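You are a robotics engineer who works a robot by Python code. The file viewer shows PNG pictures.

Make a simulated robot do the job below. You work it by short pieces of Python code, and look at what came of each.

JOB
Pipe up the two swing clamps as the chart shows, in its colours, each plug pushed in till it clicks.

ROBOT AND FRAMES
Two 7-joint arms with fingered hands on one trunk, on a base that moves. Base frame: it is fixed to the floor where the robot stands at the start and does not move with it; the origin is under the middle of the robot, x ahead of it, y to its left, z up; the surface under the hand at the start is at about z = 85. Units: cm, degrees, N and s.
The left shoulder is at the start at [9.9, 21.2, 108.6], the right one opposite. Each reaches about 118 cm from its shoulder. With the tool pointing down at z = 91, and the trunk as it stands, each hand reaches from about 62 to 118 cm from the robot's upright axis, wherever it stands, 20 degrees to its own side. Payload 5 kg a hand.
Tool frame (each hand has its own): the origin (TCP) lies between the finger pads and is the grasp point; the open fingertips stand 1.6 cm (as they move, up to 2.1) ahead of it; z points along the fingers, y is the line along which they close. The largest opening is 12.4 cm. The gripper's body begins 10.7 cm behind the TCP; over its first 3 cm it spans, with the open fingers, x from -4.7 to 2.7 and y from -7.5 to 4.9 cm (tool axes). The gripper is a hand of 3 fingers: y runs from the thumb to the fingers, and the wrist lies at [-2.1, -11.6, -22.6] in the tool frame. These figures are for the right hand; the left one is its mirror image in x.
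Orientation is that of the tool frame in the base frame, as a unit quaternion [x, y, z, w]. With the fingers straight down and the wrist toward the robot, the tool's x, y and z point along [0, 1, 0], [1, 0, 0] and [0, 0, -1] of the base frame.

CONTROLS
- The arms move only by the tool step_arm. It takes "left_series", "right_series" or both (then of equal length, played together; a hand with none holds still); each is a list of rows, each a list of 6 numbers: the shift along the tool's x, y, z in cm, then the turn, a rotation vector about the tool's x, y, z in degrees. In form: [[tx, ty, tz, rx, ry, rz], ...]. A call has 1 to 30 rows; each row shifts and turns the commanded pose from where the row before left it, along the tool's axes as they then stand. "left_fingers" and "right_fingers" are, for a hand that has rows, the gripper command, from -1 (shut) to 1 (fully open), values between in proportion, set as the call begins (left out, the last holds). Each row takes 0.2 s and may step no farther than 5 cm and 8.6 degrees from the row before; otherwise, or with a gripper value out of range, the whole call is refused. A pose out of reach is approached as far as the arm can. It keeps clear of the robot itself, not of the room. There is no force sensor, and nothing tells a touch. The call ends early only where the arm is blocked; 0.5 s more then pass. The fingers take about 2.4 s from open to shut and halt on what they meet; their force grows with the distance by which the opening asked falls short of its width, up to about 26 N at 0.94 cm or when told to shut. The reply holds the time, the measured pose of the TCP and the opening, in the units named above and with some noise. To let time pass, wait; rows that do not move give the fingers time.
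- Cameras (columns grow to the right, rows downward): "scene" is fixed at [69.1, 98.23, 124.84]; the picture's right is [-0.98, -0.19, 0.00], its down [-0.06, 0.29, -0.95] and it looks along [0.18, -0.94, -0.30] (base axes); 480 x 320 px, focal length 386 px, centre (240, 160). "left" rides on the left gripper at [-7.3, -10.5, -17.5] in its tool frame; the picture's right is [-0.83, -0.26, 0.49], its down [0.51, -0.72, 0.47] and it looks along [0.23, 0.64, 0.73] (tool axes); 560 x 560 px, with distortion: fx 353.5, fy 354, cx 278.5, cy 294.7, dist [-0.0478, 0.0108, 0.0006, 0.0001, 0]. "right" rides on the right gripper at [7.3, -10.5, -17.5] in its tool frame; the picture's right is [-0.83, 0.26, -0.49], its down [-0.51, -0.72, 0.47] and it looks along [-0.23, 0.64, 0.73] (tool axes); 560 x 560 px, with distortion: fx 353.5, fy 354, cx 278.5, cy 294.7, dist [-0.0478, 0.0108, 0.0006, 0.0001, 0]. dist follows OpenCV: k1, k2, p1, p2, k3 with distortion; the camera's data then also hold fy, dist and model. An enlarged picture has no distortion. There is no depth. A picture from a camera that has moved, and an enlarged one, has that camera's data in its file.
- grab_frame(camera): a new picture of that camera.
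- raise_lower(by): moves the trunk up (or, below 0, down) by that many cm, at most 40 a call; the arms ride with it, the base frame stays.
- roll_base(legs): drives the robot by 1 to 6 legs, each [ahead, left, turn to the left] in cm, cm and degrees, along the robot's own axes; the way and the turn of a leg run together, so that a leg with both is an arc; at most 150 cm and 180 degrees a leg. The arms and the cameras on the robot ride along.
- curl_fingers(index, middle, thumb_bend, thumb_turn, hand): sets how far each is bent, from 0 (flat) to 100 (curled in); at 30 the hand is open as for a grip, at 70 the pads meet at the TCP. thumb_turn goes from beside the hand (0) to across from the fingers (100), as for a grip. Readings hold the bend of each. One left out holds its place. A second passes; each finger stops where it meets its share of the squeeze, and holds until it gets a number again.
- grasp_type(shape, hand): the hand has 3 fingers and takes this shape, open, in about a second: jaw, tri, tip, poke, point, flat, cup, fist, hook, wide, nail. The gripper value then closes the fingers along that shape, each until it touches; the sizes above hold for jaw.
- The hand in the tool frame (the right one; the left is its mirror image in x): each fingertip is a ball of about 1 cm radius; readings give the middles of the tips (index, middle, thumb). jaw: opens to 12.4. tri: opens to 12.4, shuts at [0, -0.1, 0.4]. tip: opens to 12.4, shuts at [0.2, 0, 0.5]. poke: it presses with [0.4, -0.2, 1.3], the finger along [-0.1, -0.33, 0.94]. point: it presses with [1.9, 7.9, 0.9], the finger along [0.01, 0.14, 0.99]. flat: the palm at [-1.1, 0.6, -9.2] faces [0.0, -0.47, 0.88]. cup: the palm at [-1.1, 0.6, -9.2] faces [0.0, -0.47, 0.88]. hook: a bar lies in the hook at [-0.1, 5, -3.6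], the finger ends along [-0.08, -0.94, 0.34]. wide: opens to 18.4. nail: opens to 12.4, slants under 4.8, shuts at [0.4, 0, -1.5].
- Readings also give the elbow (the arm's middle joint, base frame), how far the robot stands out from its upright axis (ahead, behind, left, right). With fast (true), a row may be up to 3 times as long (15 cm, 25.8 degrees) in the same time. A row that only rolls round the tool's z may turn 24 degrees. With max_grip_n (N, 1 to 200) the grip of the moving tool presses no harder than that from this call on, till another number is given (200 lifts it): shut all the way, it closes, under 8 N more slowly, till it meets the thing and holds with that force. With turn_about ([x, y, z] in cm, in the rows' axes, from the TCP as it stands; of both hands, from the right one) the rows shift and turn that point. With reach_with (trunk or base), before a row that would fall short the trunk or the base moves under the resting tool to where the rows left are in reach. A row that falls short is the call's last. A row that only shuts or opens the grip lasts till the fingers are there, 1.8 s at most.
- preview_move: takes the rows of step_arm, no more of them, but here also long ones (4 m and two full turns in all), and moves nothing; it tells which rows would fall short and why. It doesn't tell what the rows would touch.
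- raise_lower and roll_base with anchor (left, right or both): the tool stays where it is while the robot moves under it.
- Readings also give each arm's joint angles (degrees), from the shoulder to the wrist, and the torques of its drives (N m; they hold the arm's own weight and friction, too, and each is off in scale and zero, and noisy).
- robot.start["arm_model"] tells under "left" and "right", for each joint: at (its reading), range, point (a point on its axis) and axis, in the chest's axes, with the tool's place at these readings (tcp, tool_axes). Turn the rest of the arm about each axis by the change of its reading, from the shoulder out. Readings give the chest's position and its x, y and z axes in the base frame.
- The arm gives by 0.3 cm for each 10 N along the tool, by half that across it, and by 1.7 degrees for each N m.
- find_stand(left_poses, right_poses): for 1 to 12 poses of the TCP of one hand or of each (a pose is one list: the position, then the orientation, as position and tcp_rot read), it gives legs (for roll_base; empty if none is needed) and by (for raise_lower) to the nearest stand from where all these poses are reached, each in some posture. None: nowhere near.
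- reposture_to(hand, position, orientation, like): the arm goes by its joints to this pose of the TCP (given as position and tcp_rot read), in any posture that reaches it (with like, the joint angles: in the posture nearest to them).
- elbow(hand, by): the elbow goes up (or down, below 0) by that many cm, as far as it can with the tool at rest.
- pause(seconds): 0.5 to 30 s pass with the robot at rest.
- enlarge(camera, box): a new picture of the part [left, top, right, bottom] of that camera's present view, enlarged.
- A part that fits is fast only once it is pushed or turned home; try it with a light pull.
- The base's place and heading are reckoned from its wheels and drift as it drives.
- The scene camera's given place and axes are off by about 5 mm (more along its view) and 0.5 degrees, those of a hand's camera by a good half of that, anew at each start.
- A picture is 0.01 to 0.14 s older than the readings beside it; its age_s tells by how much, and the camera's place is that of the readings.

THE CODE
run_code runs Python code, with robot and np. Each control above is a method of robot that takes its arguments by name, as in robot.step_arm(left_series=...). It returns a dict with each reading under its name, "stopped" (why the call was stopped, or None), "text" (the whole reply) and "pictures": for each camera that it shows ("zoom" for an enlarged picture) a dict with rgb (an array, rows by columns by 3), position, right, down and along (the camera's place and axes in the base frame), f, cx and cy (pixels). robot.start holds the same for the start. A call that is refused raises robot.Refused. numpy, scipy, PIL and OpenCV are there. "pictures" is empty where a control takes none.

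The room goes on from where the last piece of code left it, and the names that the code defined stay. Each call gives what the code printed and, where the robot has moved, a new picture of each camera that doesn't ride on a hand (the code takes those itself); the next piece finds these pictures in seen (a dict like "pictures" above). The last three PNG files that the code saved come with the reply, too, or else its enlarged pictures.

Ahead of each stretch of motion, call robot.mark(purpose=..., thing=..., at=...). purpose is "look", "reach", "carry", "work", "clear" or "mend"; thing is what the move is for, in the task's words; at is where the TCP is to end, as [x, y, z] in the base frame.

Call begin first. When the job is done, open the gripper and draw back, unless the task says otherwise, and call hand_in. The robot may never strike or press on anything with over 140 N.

Request:
begin()

```text
The code runs in /workdir/runs/start0.
time_s: 0.0
left_position: [74.01, 21.52, 122.78]
left_tcp_rot: [0.708, 0.707, 0.0, 0.0]
left_gripper_width: 12.39
left_shape: jaw
left_bend: [30.0, 30.0, 30.0, 97.0]
left_fingertips: [[-0.94, 7.16, 0.38], [1.58, 7.12, 0.47], [0.03, -7.28, 0.15]]
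left_joint angles: [128.2, 39.8, -43.0, 100.9, 66.1, -115.2, 44.6]
left_joint torques: [36.73, 1.73, 11.05, -0.07, -1.56, 1.04, -0.13]
left_elbow: [47.92, 50.15, 112.59]
right_position: [73.21, -29.04, 115.67]
right_tcp_rot: [0.708, 0.707, 0.0, -0.001]
right_gripper_width: 12.37
right_shape: jaw
right_bend: [30.0, 30.0, 30.0, 97.0]
right_fingertips: [[0.89, 7.09, 0.41], [-1.67, 7.18, 0.45], [-0.01, -7.15, 0.27]]
right_joint angles: [120.5, 51.4, -42.5, 107.3, -111.5, 107.5, -138.3]
right_joint torques: [45.92, 1.8, 11.03, -0.2, -0.78, -0.91, 0.24]
right_elbow: [41.8, -57.12, 108.3]
trunk travel left (down, up): [-27.5, 28.8]
robot x, y, heading: [0.14, -0.2, -0.1]
stands out: [83.7, 29.7, 59.6, 66.7]
chest position: [8.39, -0.01, 109.73]
chest axes: [[0.8074, 0.0, -0.59], [0.0, 1.0, 0.0], [0.59, 0.0, 0.8074]]
at 0 s; pictures: scene
```

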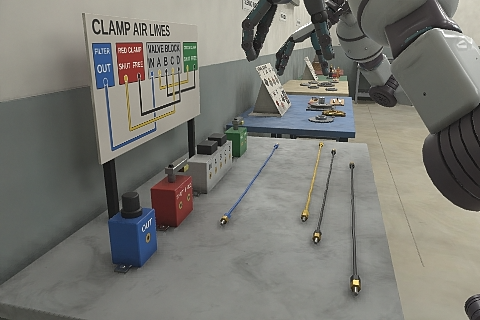

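```python
from PIL import Image
import cv2, json
print({k:v for k,v in robot.start.items() if k not in('pictures','text')})
def save(p,name,scale=1):
    im=Image.fromarray(np.asarray(p['rgb']).astype(np.uint8))
    if scale!=1: im=im.resize((int(im.width*scale),int(im.height*scale)),Image.LANCZOS)
    im.save(name)
r=robot.enlarge(camera='scene',box=[75,5,215,175]); z=r['pictures']['zoom']; print(z['rgb'].shape,{k:v for k,v in z.items() if k!='rgb'}); save(z,'chart.png')
L0=robot.grab_frame(camera='left')['pictures']['left']; save(L0,'l0.png',1.6)
R0=robot.grab_frame(camera='right')['pictures']['right']; save(R0,'r0.png',1.6)
print({k:v for k,v in L0.items() if k!='rgb'})
```

```text
{'stopped': None, 'time_s': 0.0, 'left_position': [74.01, 21.52, 122.78], 'left_tcp_rot': [0.708, 0.707, 0.0, 0.0], 'left_gripper_width': 12.39, 'left_shape': 'jaw', 'left_bend': [30.0, 30.0, 30.0, 97.0], 'left_fingertips': [[-0.94, 7.16, 0.38], [1.58, 7.12, 0.47], [0.03, -7.28, 0.15]], 'left_joint angles': [128.2, 39.8, -43.0, 100.9, 66.1, -115.2, 44.6], 'left_joint torques': [36.73, 1.73, 11.05, -0.07, -1.56, 1.04, -0.13], 'left_elbow': [47.92, 50.15, 112.59], 'right_position': [73.21, -29.04, 115.67], 'right_tcp_rot': [0.708, 0.707, 0.0, -0.001], 'right_gripper_width': 12.37, 'right_shape': 'jaw', 'right_bend': [30.0, 30.0, 30.0, 97.0], 'right_fingertips': [[0.89, 7.09, 0.41], [-1.67, 7.18, 0.45], [-0.01, -7.15, 0.27]], 'right_joint angles': [120.5, 51.4, -42.5, 107.3, -111.5, 107.5, -138.3], 'right_joint torques': [45.92, 1.8, 11.03, -0.2, -0.78, -0.91, 0.24], 'right_elbow': [41.8, -57.12, 108.3], 'trunk travel left (down, up)': [-27.5, 28.8], 'robot x, y, heading': [0.14, -0.2, -0.1], 'stands out': [83.7, 29.7, 59.6, 66.7], 'chest position': [8.39, -0.01, 109.73], 'chest axes': [[0.8074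, 0.0, -0.59], [0.0, 1.0, 0.0], [0.59, 0.0, 0.8074]], 'arm_model': {'left': {'at': [128.17, 39.81, -43.03, 100.88, 66.09, -115.17, 44.62], 'range': [[-66.0, 170.0], [-23.0, 147.0], [-147.0, 147.0], [2.0, 144.0], [-164.0, 164.0], [-115.0, 115.0], [-172.0, 172.0]], 'point': [[2.0, 12.79, 0.0], [2.0, 21.17, 0.0], [10.67, 30.36, 6.81], [30.5, 49.92, 25.75], [29.44, 42.84, 38.45], [22.83, 23.75, 60.66], [28.09, 23.75, 59.07]], 'axis': [[0.0, -1.0, 0.0], [-0.618, 0.0, 0.7862], [-0.6039, -0.6402, -0.4748], [0.7896, -0.5615, -0.2473], [0.2204, 0.6357, -0.7398], [-0.2035, -0.7118, -0.6722], [-0.9571, 0.0, 0.2897]], 'slides': [False, False, False, False, False, False, False], 'tcp': [45.48, 21.61, 49.29], 'tool_axes': [[0.0, 1.0, 0.0], [0.8074, 0.0, 0.59], [0.59, 0.0, -0.8074]]}, 'right': {'at': [120.49, 51.38, -42.53, 107.29, -111.5, 107.54, -138.27], 'range': [[-66.0, 170.0], [-23.0, 147.0], [-147.0, 147.0], [2.0, 144.0], [-164.0, 164.0], [-115.0, 115.0], [-172.0, 172.0]], 'point': [[2.0, -12.8, 0.0], [2.0, -21.17, 0.0], [9.72, -32.39, 4.54], [28.02, -57.04, 18.39], [28.79, -50.29, 31.29], [26.32, -31.22, 54.36], [31.58, -31.22, 52.77]], 'axis': [[0.0, -1.0, 0.0], [0.5073, 0.0, -0.8618], [0.5379, -0.7813, 0.3167], [-0.8391, -0.46, 0.2903], [-0.0824, 0.6351, 0.7681], [-0.1928, 0.746, -0.6375], [0.9572, -0.0001, -0.2896]], 'slides': [False, False, False, False, False, False, False], 'tcp': [48.97, -29.09, 42.99], 'tool_axes': [[0.0, 1.0, -0.0004], [0.8073, 0.0003, 0.5902], [0.5902, -0.0003, -0.8073]]}}}
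(320, 480, 3) {'position': array([ 69.1 ,  98.23, 124.84]), 'right': array([-0.9822, -0.1878,  0.    ]), 'down': array([-0.0561,  0.2936, -0.9543]), 'along': array([ 0.1792, -0.9373, -0.2989]), 'f': 726.0, 'cx': 418.8, 'cy': 291.8, 'age_s': 0.047}
{'position': array([ 63.6 ,  14.37, 140.19]), 'right': array([-0.2615, -0.83  , -0.4926]), 'down': array([-0.7219,  0.507 , -0.4711]), 'along': array([ 0.6407,  0.2324, -0.7317]), 'f': 353.5, 'cx': 278.5, 'cy': 294.7, 'fy': 354.0, 'dist': array([-0.0478,  0.0108,  0.0006,  0.0001,  0.    ]), 'model': 'radial', 'age_s': 0.038}
at 0 s; pictures: chart.png, l0.png, r0.png
```

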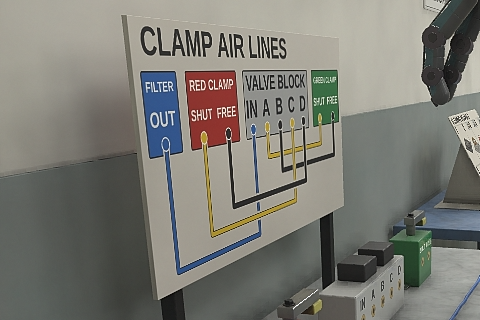

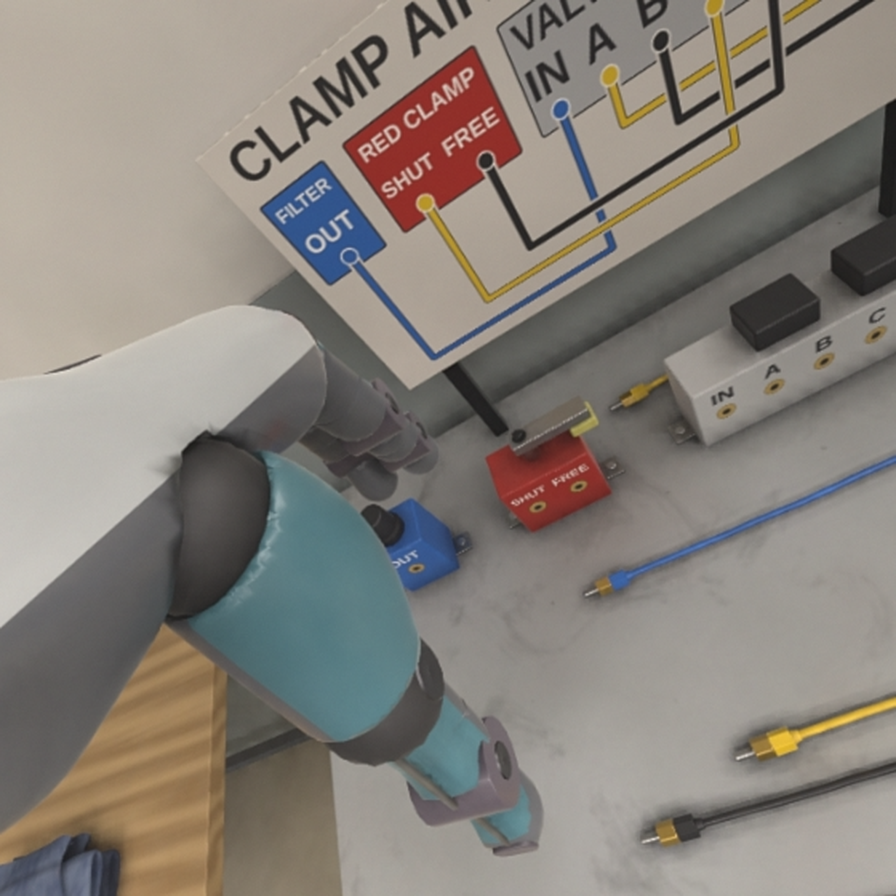

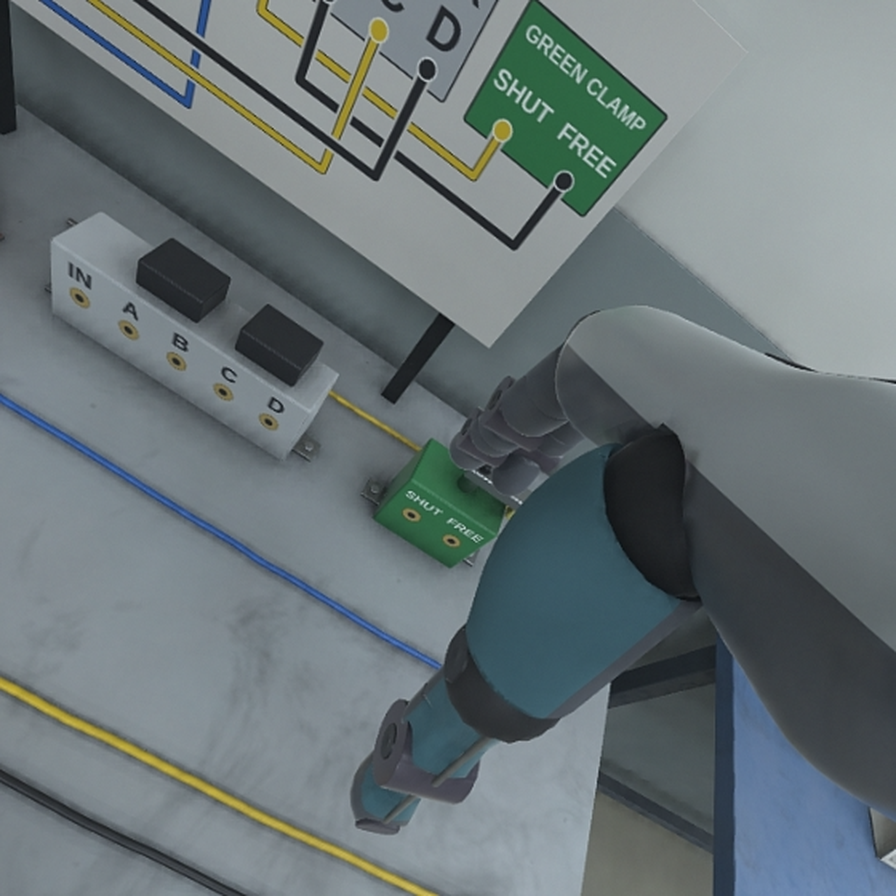

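```python
def zoom(cam,box,name=None,scale=1):
    z=robot.enlarge(camera=cam,box=[int(b) for b in box])['pictures']['zoom']
    if name: save(z,name,scale)
    return z
S0=robot.grab_frame(camera='scene')['pictures']['scene']
z1=zoom('scene',[200,130,400,310],'z1.png',2)
z2=zoom('scene',[100,110,260,280],'z2.png',2)
z3=zoom('scene',[260,130,380,190],'z3.png',2)
for z in (z1,z2,z3): print(z['rgb'].shape,z['f'],z['cx'],z['cy'])
```

```text
(320, 480, 3) 685.7 133.3 53.3
(320, 480, 3) 726.0 352.9 94.1
(320, 480, 3) 1542.7 -80.0 160.0
at 0 s; pictures: z1.png, z2.png, z3.png
```

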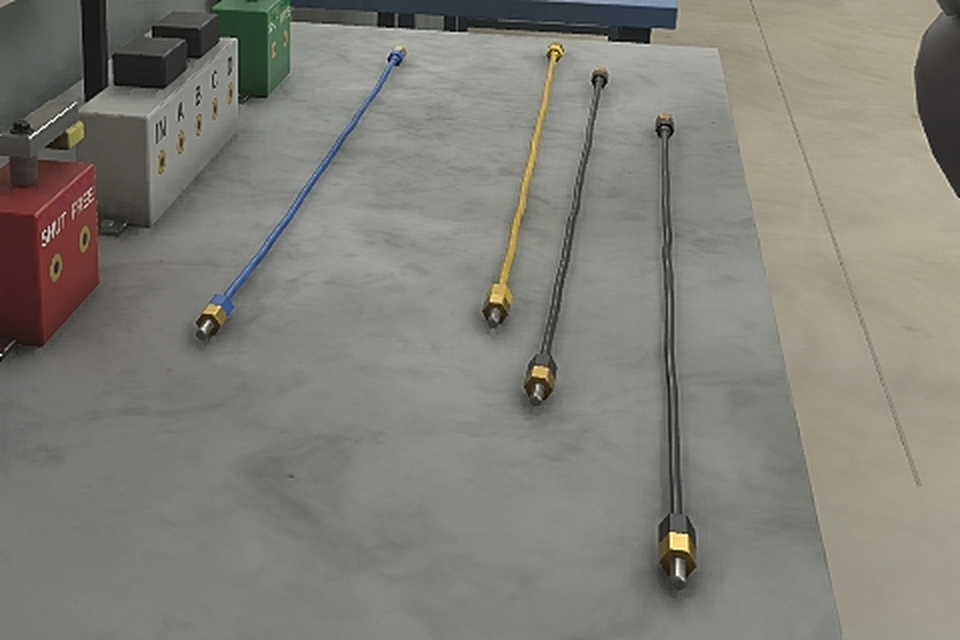

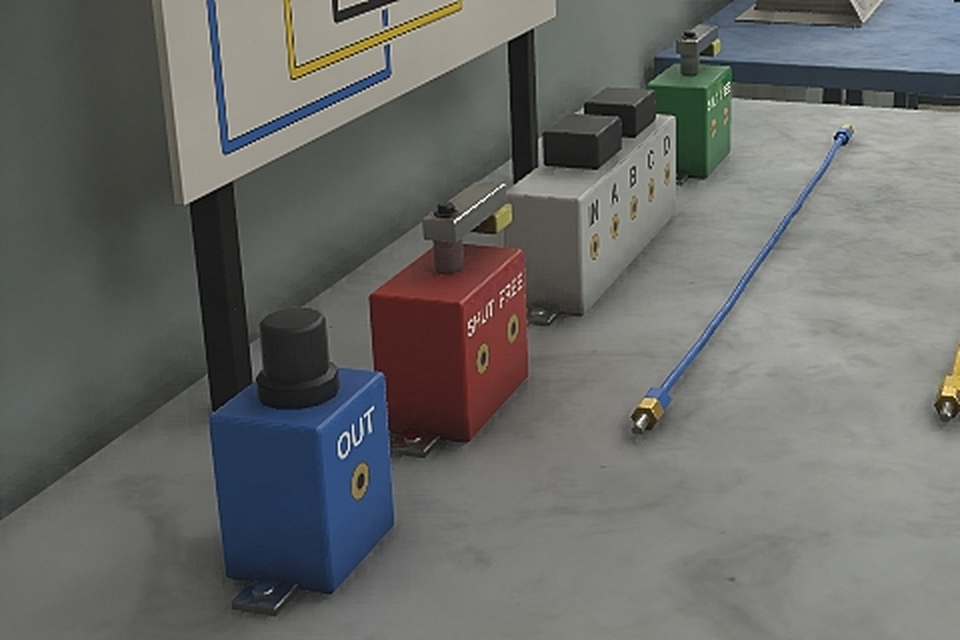

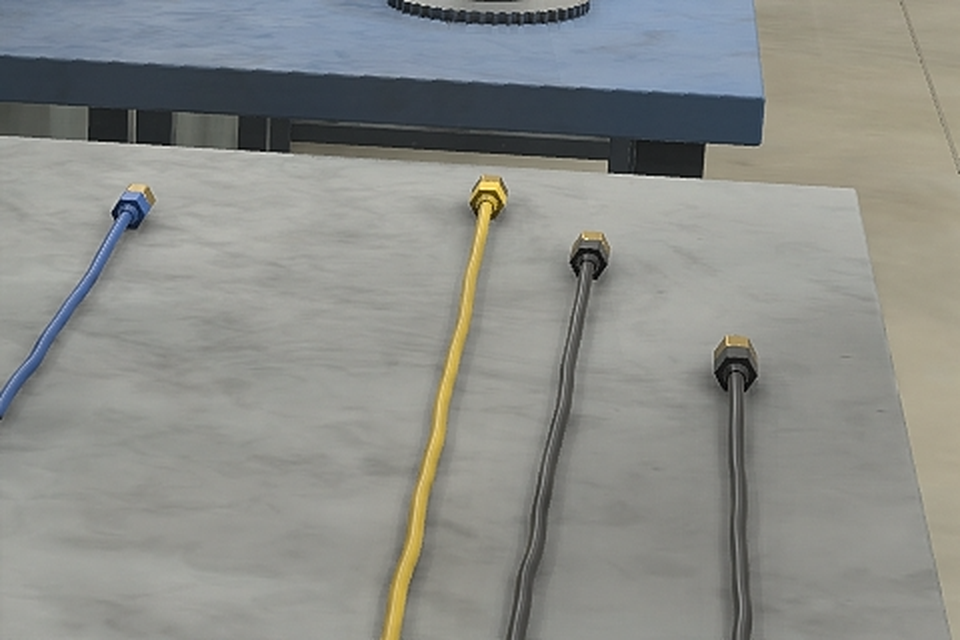

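```python
zl1=zoom('left',[230,220,430,400],'z1.png',1.6)
zl2=zoom('left',[380,140,560,320],'z2.png',1.6)
zl3=zoom('left',[370,390,560,560],'z3.png',1.6)
for z in (zl1,zl2,zl3): print(z['rgb'].shape,{k:v for k,v in z.items() if k!='rgb'})
```

```text
(560, 560, 3) {'position': array([ 63.6 ,  14.37, 140.19]), 'right': array([-0.2615, -0.83  , -0.4926]), 'down': array([-0.7219,  0.507 , -0.4711]), 'along': array([ 0.6407,  0.2324, -0.7317]), 'f': 979.8, 'cx': 135.0, 'cy': 236.9, 'age_s': 0.038}
(560, 560, 3) {'position': array([ 63.6 ,  14.37, 140.19]), 'right': array([-0.2615, -0.83  , -0.4926]), 'down': array([-0.7219,  0.507 , -0.4711]), 'along': array([ 0.6407,  0.2324, -0.7317]), 'f': 1044.4, 'cx': -301.2, 'cy': 478.4, 'age_s': 0.038}
(560, 560, 3) {'position': array([ 63.6 ,  14.37, 140.19]), 'right': array([-0.2615, -0.83  , -0.4926]), 'down': array([-0.7219,  0.507 , -0.4711]), 'along': array([ 0.6407,  0.2324, -0.7317]), 'f': 979.8, 'cx': -255.2, 'cy': -236.0, 'age_s': 0.038}
at 0 s; pictures: z1.png, z2.png, z3.png
```

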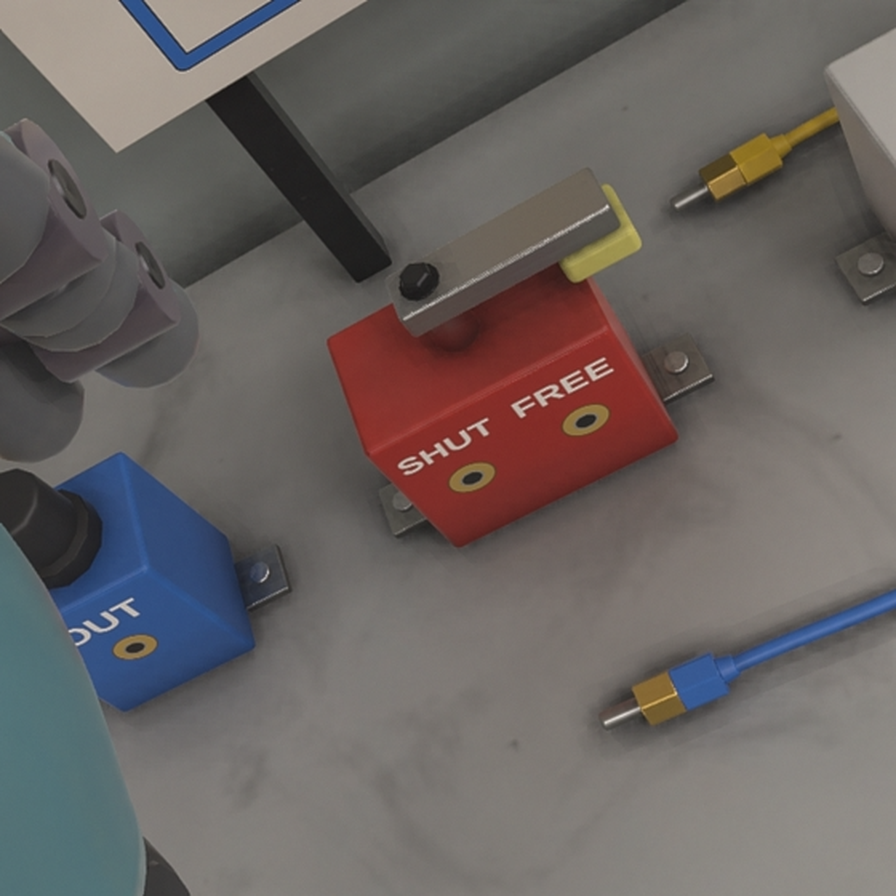

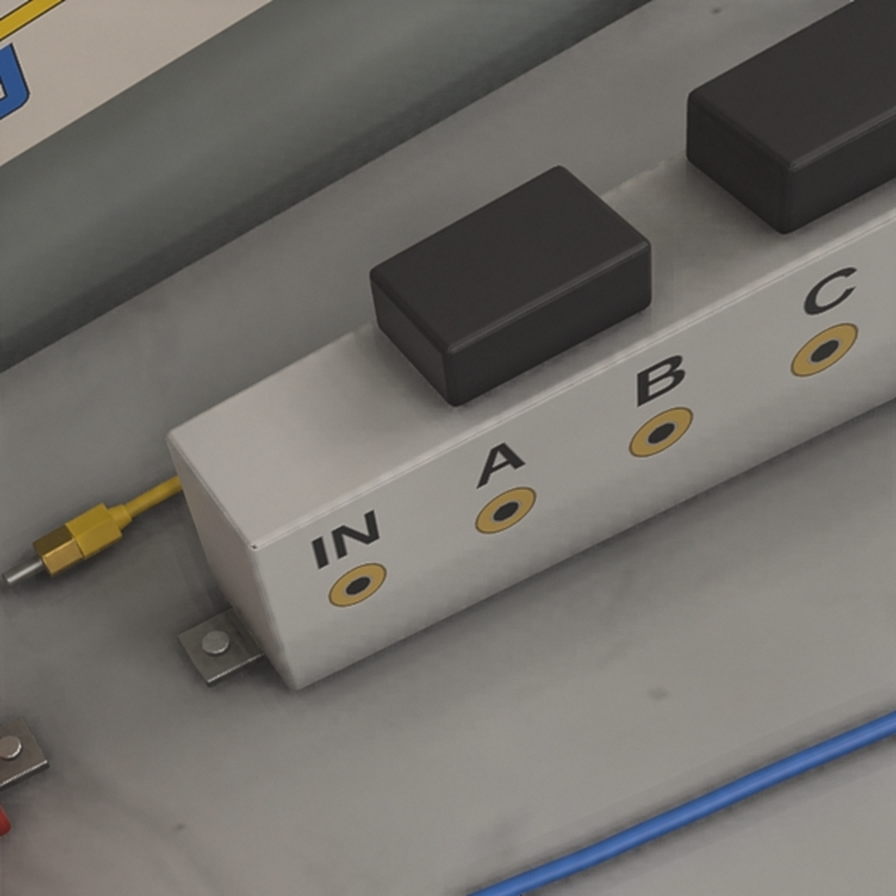

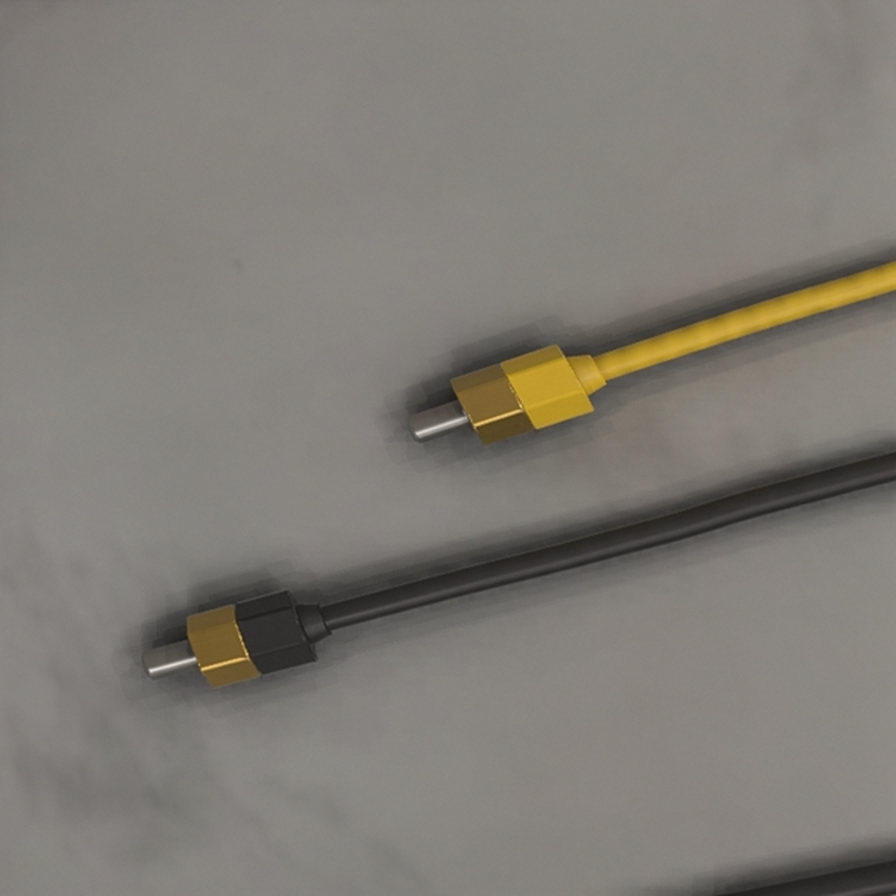

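```python
zr1=zoom('right',[20,120,220,320],'z1.png',1.6)
zr2=zoom('right',[190,220,350,380],'z2.png',1.6)
for z in (zr1,zr2): print(z['rgb'].shape,{k:v for k,v in z.items() if k!='rgb'})
```

```text
(560, 560, 3) {'position': array([ 62.65, -21.8 , 133.11]), 'right': array([ 0.2617, -0.8302,  0.4921]), 'down': array([-0.7226, -0.5066, -0.4704]), 'along': array([ 0.6399, -0.2325, -0.7325]), 'f': 948.3, 'cx': 717.2, 'cy': 487.5, 'age_s': 0.028}
(560, 560, 3) {'position': array([ 62.65, -21.8 , 133.11]), 'right': array([ 0.2617, -0.8302,  0.4921]), 'down': array([-0.7226, -0.5066, -0.4704]), 'along': array([ 0.6399, -0.2325, -0.7325]), 'f': 1231.3, 'cx': 309.8, 'cy': 261.4, 'age_s': 0.028}
at 0 s; pictures: z1.png, z2.png
```

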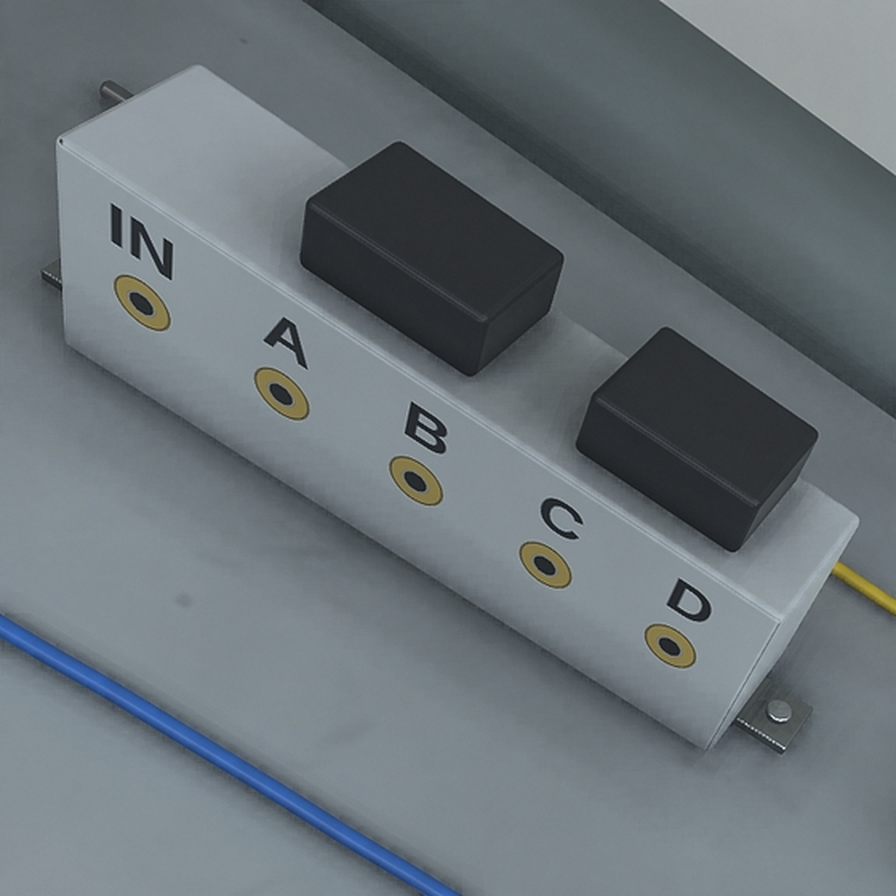

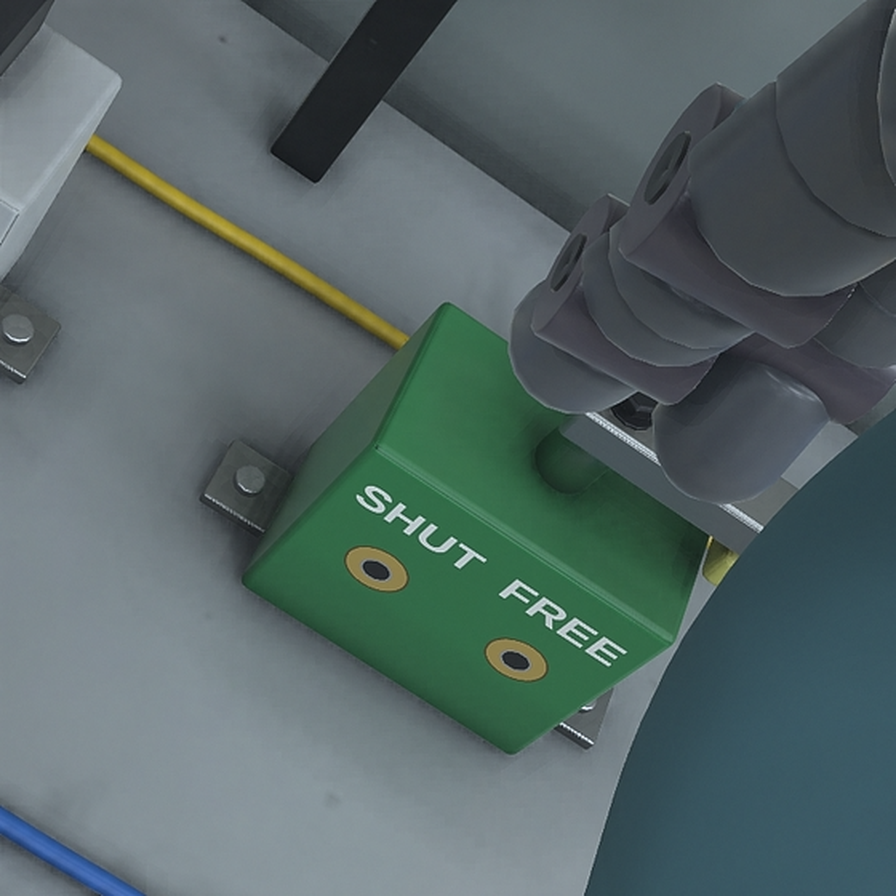

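```python
from scipy.spatial.transform import Rotation as Rot
from scipy.optimize import least_squares
np.set_printoptions(precision=2,suppress=True,linewidth=160)
def ray(p,u,v,s=1):
    # u,v in picture displayed with scale s
    u=(u+0.5)/s-0.5; v=(v+0.5)/s-0.5
    if p.get('dist') is not None:
        K=np.array([[p['f'],0,p['cx']],[0,p['fy'],p['cy']],[0,0,1]])
        x,y=cv2.undistortPoints(np.array([[[u,v]]],float),K,np.array(p['dist']))[0,0]
    else:
        x=(u-p['cx'])/p['f']; y=(v-p['cy'])/p['f']
    d=x*np.array(p['right'])+y*np.array(p['down'])+np.array(p['along'])
    return np.array(p['position'],float),d/np.linalg.norm(d)
def proj(p,X,s=1):
    d=np.array(X,float)-p['position']; c=np.array([d@p['right'],d@p['down'],d@p['along']])
    if p.get('dist') is not None:
        K=np.array([[p['f'],0,p['cx']],[0,p['fy'],p['cy']],[0,0,1]])
        uv=cv2.projectPoints(c[None],np.zeros(3),np.zeros(3),K,np.array(p['dist']))[0][0,0]
    else: uv=np.array([p['cx']+p['f']*c[0]/c[2],p['cy']+p['f']*c[1]/c[2]])
    return (uv+0.5)*s-0.5
def tri(*rays):
    A=np.zeros((3,3));b=np.zeros(3)
    for o,d in rays:
        M=np.eye(3)-np.outer(d,d);A+=M;b+=M@o
    X=np.linalg.solve(A,b)
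    return X,np.array([np.linalg.norm(np.cross(X-o,d)) for o,d in rays])
def onz(r,z): o,d=r; return o+d*(z-o[2])/d[2]
def onx(r,x): o,d=r; return o+d*(x-o[0])/d[0]
obs={
'OUT':[(zl1,135,647,1.6),(z2,360,482,2)],
'RS':[(zl1,472,477,1.6),(z2,482,358,2)],
'RF':[(zl1,586,419,1.6),(z2,513,328,2)],
'IN':[(zl2,358,584,1.6),(zr1,142,303,1.6),(z2,594,246,2)],
'A':[(zl2,505,510,1.6),(zr1,282,394,1.6),(z2,615,226,2)],
'B':[(zl2,661,432,1.6),(zr1,415,481,1.6),(z2,633,208,2)],
'C':[(zl2,824,350,1.6),(zr1,545,565,1.6),(z2,651,190,2)],
'D':[(zr1,670,646,1.6),(z2,668,174,2)],
'GS':[(zr2,377,569,1.6),(z2,713,129,2)],
'GF':[(zr2,516,660,1.6),(z2,726,117,2)],
'blueLtip':[(zl1,603,720,1.6),(z2,638,427,2)],
'yelLtip':[(zl3,411,429,1.6),(z1,494,321,2)],
'blk1Ltip':[(zl3,144,665,1.6),(z1,537,398,2)],
'vb_top_fl':[(zl2,254,547,1.6),(zr1,62,141,1.6),(z2,580,199,2)],
'vb_bot_fl':[(zl2,297,688,1.6),(zr1,65,343,1.6),(z2,583,313,2)],
'vb_top_bl':[(zl2,168,436,1.6),(zr1,198,65,1.6)],
'red_top_fl':[(zl1,368,456,1.6),(z2,463,305,2)],
'red_bot_fl':[(zl1,459,545,1.6),(z2,469,440,2)],
'red_bot_fr':[(zl1,678,437,1.6),(z2,528,377,2)],
'red_top_bl':[(zl1,328,341,1.6),(z2,370,294,2)],
'g_top_fl':[(zr2,376,447,1.6),(z2,706,84,2)],
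'g_bot_fl':[(zr2,243,581,1.6),(z2,708,178,2)],
}
for k,v in obs.items():
    print(k,*tri(*[ray(*o) for o in v]), tri(*[ray(*o) for o in v[:2]])[0] if len(v)>2 else '')
```

```text
OUT [98.15 37.88 89.18] [0.09 0.09] 
RS [97.26 22.19 89.12] [0.07 0.07] 
RF [96.95 17.31 89.09] [0.02 0.02] 
IN [96.06  1.2  89.06] [0.08 0.12 0.06] [95.97  1.18 89.23]
A [95.74 -3.62 89.05] [0.06 0.14 0.11] [95.68 -3.63 89.23]
B [95.47 -8.42 89.  ] [0.13 0.16 0.13] [95.29 -8.42 89.36]
C [ 95.13 -13.25  89.05] [0.12 0.17 0.16] [ 94.97 -13.21  89.41]
D [ 94.8  -17.96  89.02] [0.19 0.19] 
GS [ 93.92 -34.02  88.84] [0.23 0.23] 
GF [ 93.54 -38.82  88.84] [0.28 0.28] 
blueLtip [87.68 22.26 85.5 ] [0.08 0.08] 
yelLtip [69.65 17.01 85.41] [0.15 0.15] 
blk1Ltip [66.87 26.79 85.56] [0.19 0.19] 
vb_top_fl [96.31  3.86 93.5 ] [0.05 0.13 0.08] [96.34  3.86 93.53]
vb_bot_fl [96.23  3.91 84.82] [0.07 0.09 0.03] [96.16  3.89 84.95]
vb_top_bl [102.06   3.64  93.48] [0.09 0.09] 
red_top_fl [97.37 24.66 93.53] [0.03 0.03] 
red_bot_fl [97.47 24.54 84.85] [0.06 0.06] 
red_bot_fr [96.98 14.78 84.59] [0.02 0.02] 
red_top_bl [103.15  24.31  93.61] [0.07 0.07] 
g_top_fl [ 93.97 -31.48  93.74] [0.06 0.06] 
g_bot_fl [ 93.99 -31.49  84.72] [0.3 0.3]
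at 0 s; pictures: none, as the robot has not moved
```

```python
zc=85.75
def P(p,u,v,s,z=zc): return onz(ray(p,u,v,s),z)
print('yellow L plug', [P(zl3,*uv,1.6) for uv in [(411,429),(465,411),(518,396),(577,378),(604,369)]])
print(' width',np.linalg.norm(P(zl3,500,364,1.6)-P(zl3,533,428,1.6)),'pin',np.linalg.norm(P(zl3,432,408,1.6)-P(zl3,442,433,1.6)),'tube',np.linalg.norm(P(zl3,740,306,1.6)-P(zl3,750,335,1.6)))
print('blk1 L plug', [P(zl3,*uv,1.6) for uv in [(144,665),(196,653),(246,640),(302,627),(328,618)]])
print('blue L plug', [P(zl1,*uv,1.6) for uv in [(603,720),(640,707),(677,692),(720,674),(736,667)]])
print('yel2 L plug', [P(zl1,*uv,1.6) for uv in [(672,206),(708,188),(741,169),(775,150),(788,143),(835,114)]])
print('yel2 tube', [P(zr2,*uv,1.6,85.3) for uv in [(90,143),(405,342)]])
print('black2 L', [P(z1,*uv,2) for uv in [(679,582),(678,555),(677,520)]])
for nm,uv in dict(blue=(130,210),yel=(488,200),blk1=(589,260),blk2=(736,368)).items(): print(nm,'R plug rear',P(z3,*uv,2))
print('table corners',P(z3,856,188,2,85),P(z3,0,135,2,85),P(z1,842,638,2,85))
print('post L',P(zl1,375,272,1.6,85),'post R',P(zr2,297,168,1.6,85), 'back edge',P(zl1,190,285,1.6,85),P(zr2,480,165,1.6,85))
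# chart
print('chart bl',tri(ray(zl1,116,151,1.6),ray(z2,188,205,2)))
print('chart br',tri(ray(R0,489,347,1.6),ray(z2,556,17,2)))
print('chart tl',tri(ray(L0,197,159,1.6),ray(z,127,15,1)) if False else '')
print('clamp arm', tri(ray(zl1,418,280,1.6),ray(z2,447,209,2)), 'coil', tri(ray(zl2,450,349,1.6),ray(zr1,306,207,1.6)))
print('left edge',P(L0,345,880,1.6,85),'right edge',P(R0,600,780,1.6,85))
```

```text
yellow L plug [array([69.47, 17.  , 85.75]), array([69.38, 15.47, 85.75]), array([69.24, 14.03, 85.75]), array([69.12, 12.44, 85.75]), array([69.08, 11.72, 85.75])]
 width 1.6579747387486858 pin 0.6392042176069767 tube 0.7131388368873317
blk1 L plug [array([66.67, 26.76, 85.75]), array([66.5 , 25.24, 85.75]), array([66.37, 23.79, 85.75]), array([66.19, 22.22, 85.75]), array([66.17, 21.47, 85.75])]
blue L plug [array([87.49, 22.22, 85.75]), array([87.29, 20.81, 85.75]), array([87.15, 19.4 , 85.75]), array([87.02, 17.76, 85.75]), array([86.98, 17.16, 85.75])]
yel2 L plug [array([106.24,  10.07,  85.75]), array([106.09,   8.47,  85.75]), array([106.06,   6.96,  85.75]), array([106.01,   5.44,  85.75]), array([105.98,   4.86,  85.75]), array([106.03,   2.73,  85.75])]
yel2 tube [array([105.41, -21.21,  85.3 ]), array([105.2 , -33.12,  85.3 ])]
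black2 L [array([60.7 , 42.83, 85.75]), array([60.56, 40.76, 85.75]), array([60.35, 37.88, 85.75])]
blue R plug rear [ 82.25 -44.33  85.75]
yel R plug rear [ 65.4  -49.41  85.75]
blk1 R plug rear [ 61.01 -39.7   85.75]
blk2 R plug rear [ 55.8  -24.84  85.75]
table corners [ 47.22 -58.05  85.  ] [ 90.84 -60.89  85.  ] [53.94 44.44 85.  ]
post L [112.48  22.74  85.  ] post R [109.63 -27.41  85.  ] back edge [118.27  31.51  85.  ] [114.66 -33.23  85.  ]
chart bl (array([112.15,  27.85,  99.81]), array([0.14, 0.14]))
chart br (array([108.63, -32.16,  99.61]), array([0.29, 0.29]))
chart tl 
clamp arm (array([100.02,  19.58,  97.53]), array([0.02, 0.02])) coil (array([96.78, -3.18, 96.4 ]), array([0.06, 0.06]))
left edge [72.31 56.66 85.  ] right edge [ 80.23 -63.51  85.  ]
at 0 s; pictures: none, as the robot has not moved
```

```python
zh=zoom('scene',[225,0,345,80],'z1.png',2)
zh2=zoom('scene',[232,15,292,65],'z2.png',2)
zp=zoom('right',[40,165,100,225],'z3.png',1.6)
```

```text
at 0 s; pictures: z1.png, z2.png, z3.png
```

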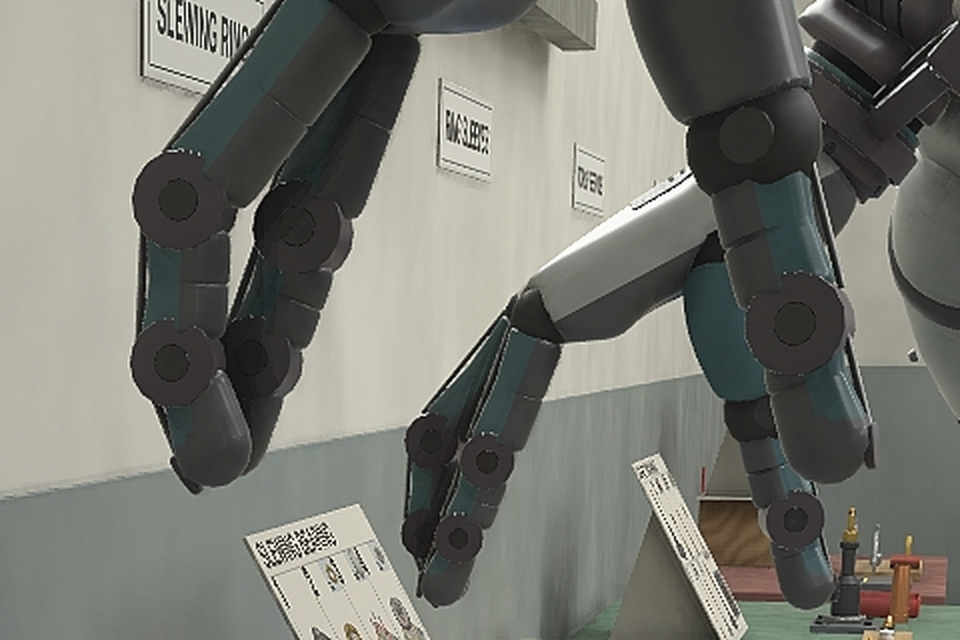

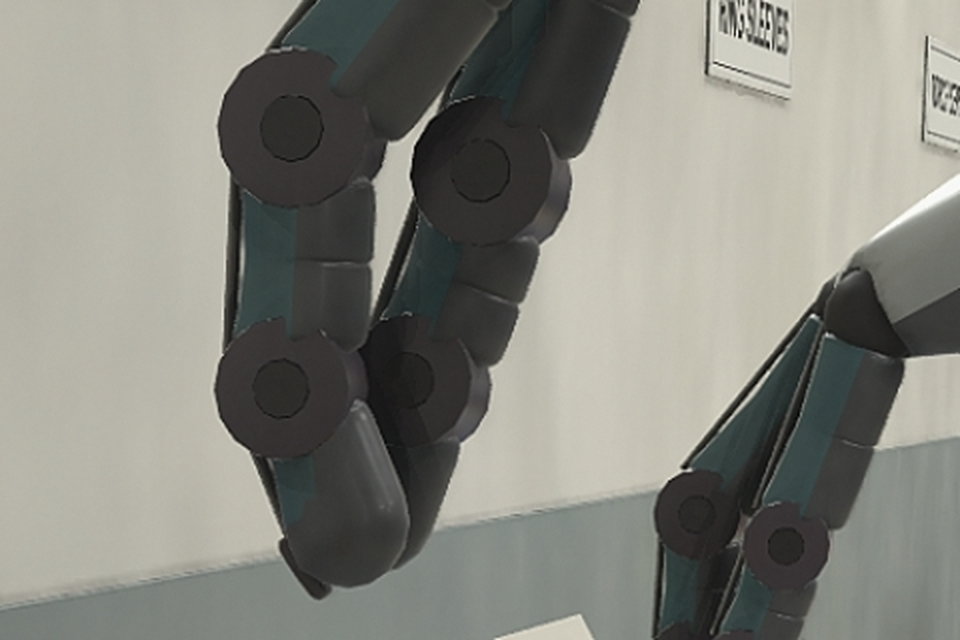

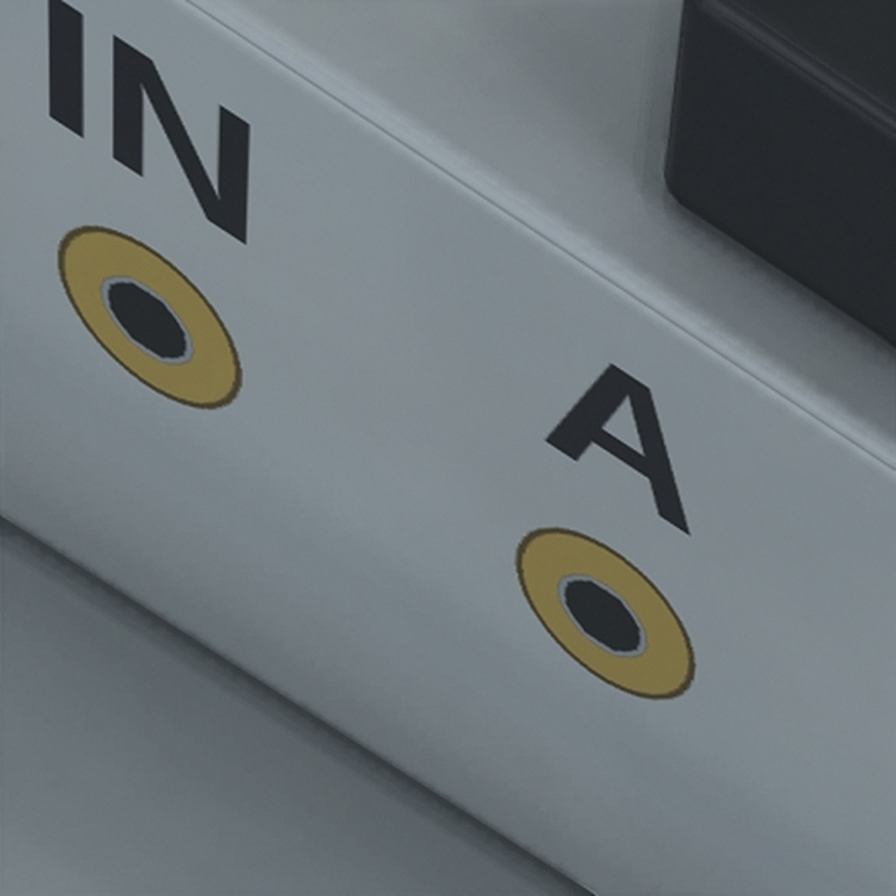

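```python
R0m=np.array([[0,1,0],[1,0,0],[0,0,-1.]])  # columns: tool axes, fingers down
def Rz(a): return Rot.from_euler('z',a,degrees=True).as_matrix()
def Rx(a): return Rot.from_euler('x',a,degrees=True).as_matrix()
def Ry(a): return Rot.from_euler('y',a,degrees=True).as_matrix()
def T(p,R):
    M=np.eye(4);M[:3,:3]=R;M[:3,3]=p;return M
def pose(p,yaw=0,rx=0,ry=0): return T(p,Rz(yaw)@R0m@Rx(rx)@Ry(ry))
def meas(r,h): return T(r[h+'_position'],Rot.from_quat(r[h+'_tcp_rot']).as_matrix())
def pq(M): return [float(x) for x in list(M[:3,3])+list(Rot.from_matrix(M[:3,:3]).as_quat())]
def row(A,B):
    D=np.linalg.inv(A)@B
    return [float(x) for x in list(D[:3,3])+list(Rot.from_matrix(D[:3,:3]).as_rotvec(degrees=True))]
cmd={h:meas(robot.start,h) for h in('left','right')}
yw=-3.6
Lp=[pose([87,18,86.3],-5),pose([69,13,86.3],-5),pose([66,23,86.3],-5),pose([60.4,38.5,86.3],-5),pose([106,6,86.3],-2),
    pose([95,38,89.7],-90+yw),pose([94.3,22,89.7],-90+yw),pose([94,17.3,89.7],-90+yw),pose([92.7,-3.6,89.7],-90+yw),pose([92.4,-8.4,89.7],-90+yw)]
Rp=[pose([82,-45,86.3],-5),pose([65.4,-50,86.3],-5),pose([61,-40,86.3],-5),pose([55.8,-25,86.3],-5),pose([104,-57,86.3],-2),
    pose([93,1.2,89.7],90+yw),pose([92,-13,89.7],90+yw),pose([91.8,-18,89.7],90+yw),pose([91,-34,89.7],90+yw),pose([90.5,-39,89.7],90+yw)]
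print(robot.find_stand(left_poses=[pq(M) for M in Lp],right_poses=[pq(M) for M in Rp])['text'])
for h,PP in(('left',Lp),('right',Rp)):
    for M in PP:
        r=robot.preview_move(**{h+'_series':[row(cmd[h],M)]})
        print(h,M[:3,3],r['text'][:400].replace('\n',' | '))
```

```text
legs: [[15.0, -15.0, 0.0], [0.0, 0.0, -15.0]]
by: 20.0
left [87.  18.  86.3] every row is in reach | left fingertips at the last pose, as now bent (base frame): [[94.1, 16.6, 85.9], [94.3, 19.1, 85.8], [79.9, 18.7, 86.1]]
left [69.  13.  86.3] every row is in reach | left fingertips at the last pose, as now bent (base frame): [[76.1, 11.6, 85.9], [76.3, 14.1, 85.8], [61.9, 13.7, 86.1]]
left [66.  23.  86.3] every row is in reach | left fingertips at the last pose, as now bent (base frame): [[73.1, 21.6, 85.9], [73.3, 24.1, 85.8], [58.9, 23.7, 86.1]]
left [60.4 38.5 86.3] every row is in reach | left fingertips at the last pose, as now bent (base frame): [[67.4, 37.1, 85.9], [67.7, 39.6, 85.8], [53.3, 39.2, 86.1]]
left [106.    6.   86.3] every row is in reach | left fingertips at the last pose, as now bent (base frame): [[113.2, 5.0, 85.9], [113.2, 7.5, 85.8], [98.9, 6.4, 86.1]]
left [95.  38.  89.7] every row is in reach | left fingertips at the last pose, as now bent (base frame): [[93.7, 31.1, 89.3], [96.2, 30.9, 89.2], [95.5, 45.3, 89.5]]
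left [94.3 22.  89.7] every row is in reach | left fingertips at the last pose, as now bent (base frame): [[93.0, 15.1, 89.3], [95.5, 14.9, 89.2], [94.8, 29.3, 89.5]]
left [94.  17.3 89.7] every row is in reach | left fingertips at the last pose, as now bent (base frame): [[92.7, 10.4, 89.3], [95.2, 10.2, 89.2], [94.5, 24.6, 89.5]]
left [92.7 -3.6 89.7] every row is in reach | left fingertips at the last pose, as now bent (base frame): [[91.5, -10.5, 89.3], [94.0, -10.7, 89.2], [93.3, 3.7, 89.5]]
left [92.4 -8.4 89.7] every row is in reach | left fingertips at the last pose, as now bent (base frame): [[91.2, -15.3, 89.3], [93.7, -15.5, 89.2], [93.0, -1.1, 89.5]]
right [ 82.  -45.   86.3] every row is in reach | right fingertips at the last pose, as now bent (base frame): [[89.2, -44.8, 85.9], [89.1, -47.3, 85.8], [74.9, -44.5, 86.1]]
right [ 65.4 -50.   86.3] every row is in reach | right fingertips at the last pose, as now bent (base frame): [[72.6, -49.8, 85.9], [72.5, -52.3, 85.8], [58.3, -49.5, 86.1]]
right [ 61.  -40.   86.3] every row is in reach | right fingertips at the last pose, as now bent (base frame): [[68.2, -39.8, 85.9], [68.1, -42.3, 85.8], [53.9, -39.5, 86.0]]
right [ 55.8 -25.   86.3] right hand would fall short: row 1 (row 1: joint 4 at its end (1 is at the shoulder); short by 1.4 cm and 0.0 degrees; the last pose is in reach with the trunk moved by 5.0 cm; with reach_with the robot looks for a place from which the rows are in reach) | right fingertips at the last pose, as now bent (base frame): [[63.0, -24.8, 85.8], [62.9, -27.3, 85.7], [48.6, -24.5, 86.0]]
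right [104.  -57.   86.3] right hand would fall short: row 1 (row 1: joint 7 at its end (1 is at the shoulder); short by 5.9 cm and 1.0 degrees; another posture of the arm reaches the last pose; with reach_with the robot looks for a place from which the rows are in reach) | right fingertips at the last pose, as now bent (base frame): [[111.2, -56.4, 86.0], [111.2, -58.9, 85.9], [96.9, -56.8, 86.1]]
right [93.   1.2 89.7] right hand would fall short: row 1 (row 1: joint 7 at its end (1 is at the shoulder); short by 23.0 cm and 45.0 degrees; another posture of the arm reaches the last pose; with reach_with the robot looks for a place from which the rows are in reach) | right fingertips at the last pose, as now bent (base frame): [[92.5, 8.3, 89.2], [95.0, 8.2, 89.1], [92.5, -6.0, 89.4]]
right [ 92.  -13.   89.7] right hand would fall short: row 1 (row 1: joint 7 at its end (1 is at the shoulder); short by 20.6 cm and 50.0 degrees; another posture of the arm reaches the last pose; with reach_with the robot looks for a place from which the rows are in reach) | right fingertips at the last pose, as now bent (base frame): [[91.5, -5.9, 89.2], [94.0, -6.0, 89.1], [91.5, -20.2, 89.5]]
right [ 91.8 -18.   89.7] right hand would fall short: row 1 (row 1: joint 7 at its end (1 is at the shoulder); short by 20.2 cm and 52.0 degrees; another posture of the arm reaches the last pose; with reach_with the robot looks for a place from which the rows are in reach) | right fingertips at the last pose, as now bent (base frame): [[91.3, -10.9, 89.2], [93.8, -11.0, 89.1], [91.4, -25.2, 89.5]]
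right [ 91.  -34.   89.7] right hand would fall short: row 1 (row 1: joint 7 at its end (1 is at the shoulder); short by 20.8 cm and 56.0 degrees; another posture of the arm reaches the last pose; with reach_with the robot looks for a place from which the rows are in reach) | right fingertips at the last pose, as now bent (base frame): [[90.6, -26.9, 89.3], [93.1, -27.0, 89.2], [90.6, -41.3, 89.5]]
right [ 90.5 -39.   89.7] right hand would fall short: row 1 (row 1: joint 7 at its end (1 is at the shoulder); short by 21.7 cm and 57.0 degrees; another posture of the arm reaches the last pose; with reach_with the robot looks for a place from which the rows are in reach) | right fingertips at the last pose, as now bent (base frame): [[90.1, -31.9, 89.3], [92.6, -32.0, 89.2], [90.1, -46.3, 89.5]]
at 0 s; pictures: scene
```

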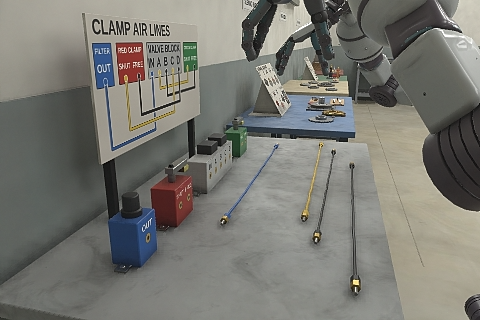

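```python
AM=robot.start['arm_model']
def chest(r): 
    return T(r['chest position'],np.array(r['chest axes']).T)
C0=chest(robot.start)
def fk(h,q,C=None,pts=False):
    C=C0 if C is None else C
    m=AM[h]; M=np.eye(4); Ps=[]
    for i in range(7):
        a=np.array(m['axis'][i]);a=a/np.linalg.norm(a);p=np.array(m['point'][i])
        Ps.append((C@M@np.r_[p,1])[:3])
        R=Rot.from_rotvec(a*np.radians(q[i]-m['at'][i])).as_matrix()
        M=M@T(p-R@p,R)
    E=C@M@T(m['tcp'],np.array(m['tool_axes']).T)
    return (E,np.array(Ps)) if pts else E
for h in('left','right'):
    E,Ps=fk(h,AM[h]['at'],pts=True);print(E,Ps)
def ik(h,M,q0,C=None,w=0.002,lim=True):
    rg=np.array(AM[h]['range'])
    def f(q):
        E=fk(h,q,C);return np.r_[E[:3,3]-M[:3,3],Rot.from_matrix(E[:3,:3].T@M[:3,:3]).as_rotvec()*30,w*(q-q0)]
    s=least_squares(f,np.clip(q0,rg[:,0]+.1,rg[:,1]-.1),bounds=(rg[:,0],rg[:,1]))
    return s.x,np.linalg.norm(s.fun[:6])
qL=np.array(AM['left']['at']); qR=np.array(AM['right']['at']); qR2=qR.copy(); qR2[4]+=180;qR2[5]*=-1;qR2[6]+=180
print(fk('right',qR2))
for h,PP,q0 in(('left',Lp,qL),('right',Rp,qR2)):
    for M in PP:
        q,e=ik(h,M,q0); print(h,M[:3,3],q.round(0),round(e,2),'elbow',fk(h,q,pts=True)[1][3])
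```

```text
[[  0.     1.    -0.    74.19]
 [  1.     0.     0.    21.6 ]
 [  0.     0.    -1.   122.69]
 [  0.     0.     0.     1.  ]] [[ 10.    12.78 108.55]
 [ 10.    21.16 108.55]
 [ 21.02  30.35 108.93]
 [ 48.21  49.91 112.53]
 [ 54.85  42.83 123.4 ]
 [ 62.61  23.74 145.24]
 [ 65.92  23.74 140.85]]
[[ -0.     1.     0.    73.29]
 [  1.     0.    -0.   -29.1 ]
 [ -0.     0.    -1.   115.55]
 [  0.     0.     0.     1.  ]] [[ 10.   -12.81 108.55]
 [ 10.   -21.18 108.55]
 [ 18.92 -32.4  107.66]
 [ 41.86 -57.05 108.05]
 [ 50.1  -50.3  118.01]
 [ 61.71 -31.23 138.09]
 [ 65.02 -31.23 133.7 ]]
[[ -0.     1.     0.    73.28]
 [  1.     0.    -0.   -29.1 ]
 [ -0.     0.    -1.   115.55]
 [  0.     0.     0.     1.  ]]
left [87.  18.  86.3] [101.  41. -54.  98.  48. -83.  41.] 0.0 elbow [45.49 50.18 94.38]
left [69.  13.  86.3] [ 96.  47. -54. 127.  47. -94.  59.] 0.0 elbow [41.22 54.12 93.03]
left [66.  23.  86.3] [ 93.  62. -51. 131.  54. -85.  55.] 0.0 elbow [31.9  62.25 96.96]
left [60.4 38.5 86.3] [103.  89. -67. 132.  66. -62.  44.] 0.0 elbow [ 14.18  68.96 108.35]
left [106.    6.   86.3] [114.  14. -61.  53.  45. -71.  32.] 0.0 elbow [ 56.5   29.64 100.3 ]
left [95.  38.  89.7] [ 124.   21.  -38.   11.   75. -106. -101.] 0.08 elbow [ 55.53  36.25 109.96]
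left [94.3 22.  89.7] [ 112.   22.  -38.   44.   83. -103.  -75.] 0.0 elbow [ 54.64  36.67 100.25]
left [94.  17.3 89.7] [ 111.   20.  -38.   47.   83. -101.  -71.] 0.0 elbow [54.97 35.15 99.35]
left [92.7 -3.6 89.7] [111.   7. -43.  49.  80. -93. -59.] 0.0 elbow [56.86 24.76 98.9 ]
left [92.4 -8.4 89.7] [112.   3. -44.  47.  79. -91. -58.] 0.0 elbow [57.12 21.61 99.5 ]
right [ 82.  -45.   86.3] [ 95.  65. -49.  99.  59. -73.  34.] 0.0 elbow [ 30.73 -63.33  98.74]
right [ 65.4 -50.   86.3] [100.  91. -64. 119.  68. -60.  40.] 0.0 elbow [ 13.17 -69.05 108.77]
right [ 61.  -40.   86.3] [ 99.  88. -62. 132.  61. -67.  54.] 0.0 elbow [ 14.79 -68.92 107.99]
right [ 55.8 -25.   86.3] [ 92.  71. -52. 144.  54. -90.  70.] 0.78 elbow [ 26.4  -65.5  100.24]
right [104.  -57.   86.3] [115.  36. -49.  31.  61. -63. -10.] 0.0 elbow [ 49.86 -47.39 103.44]
right [93.   1.2 89.7] [110.  12. -45.  54.  81. -90. -52.] 0.0 elbow [ 56.32 -28.24  98.19]
right [ 92.  -13.   89.7] [108.  22. -42.  59.  85. -95. -57.] 0.0 elbow [ 53.74 -37.11  96.9 ]
right [ 91.8 -18.   89.7] [107.  25. -40.  59.  85. -97. -60.] 0.0 elbow [ 52.79 -39.53  96.96]
right [ 91.  -34.   89.7] [ 108.   33.  -37.   51.   87. -103.  -72.] 0.0 elbow [ 50.22 -45.42  98.69]
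right [ 90.5 -39.   89.7] [ 109.   35.  -37.   47.   87. -104.  -76.] 0.0 elbow [ 49.59 -46.79  99.68]
at 0 s; pictures: none, as the robot has not moved
```

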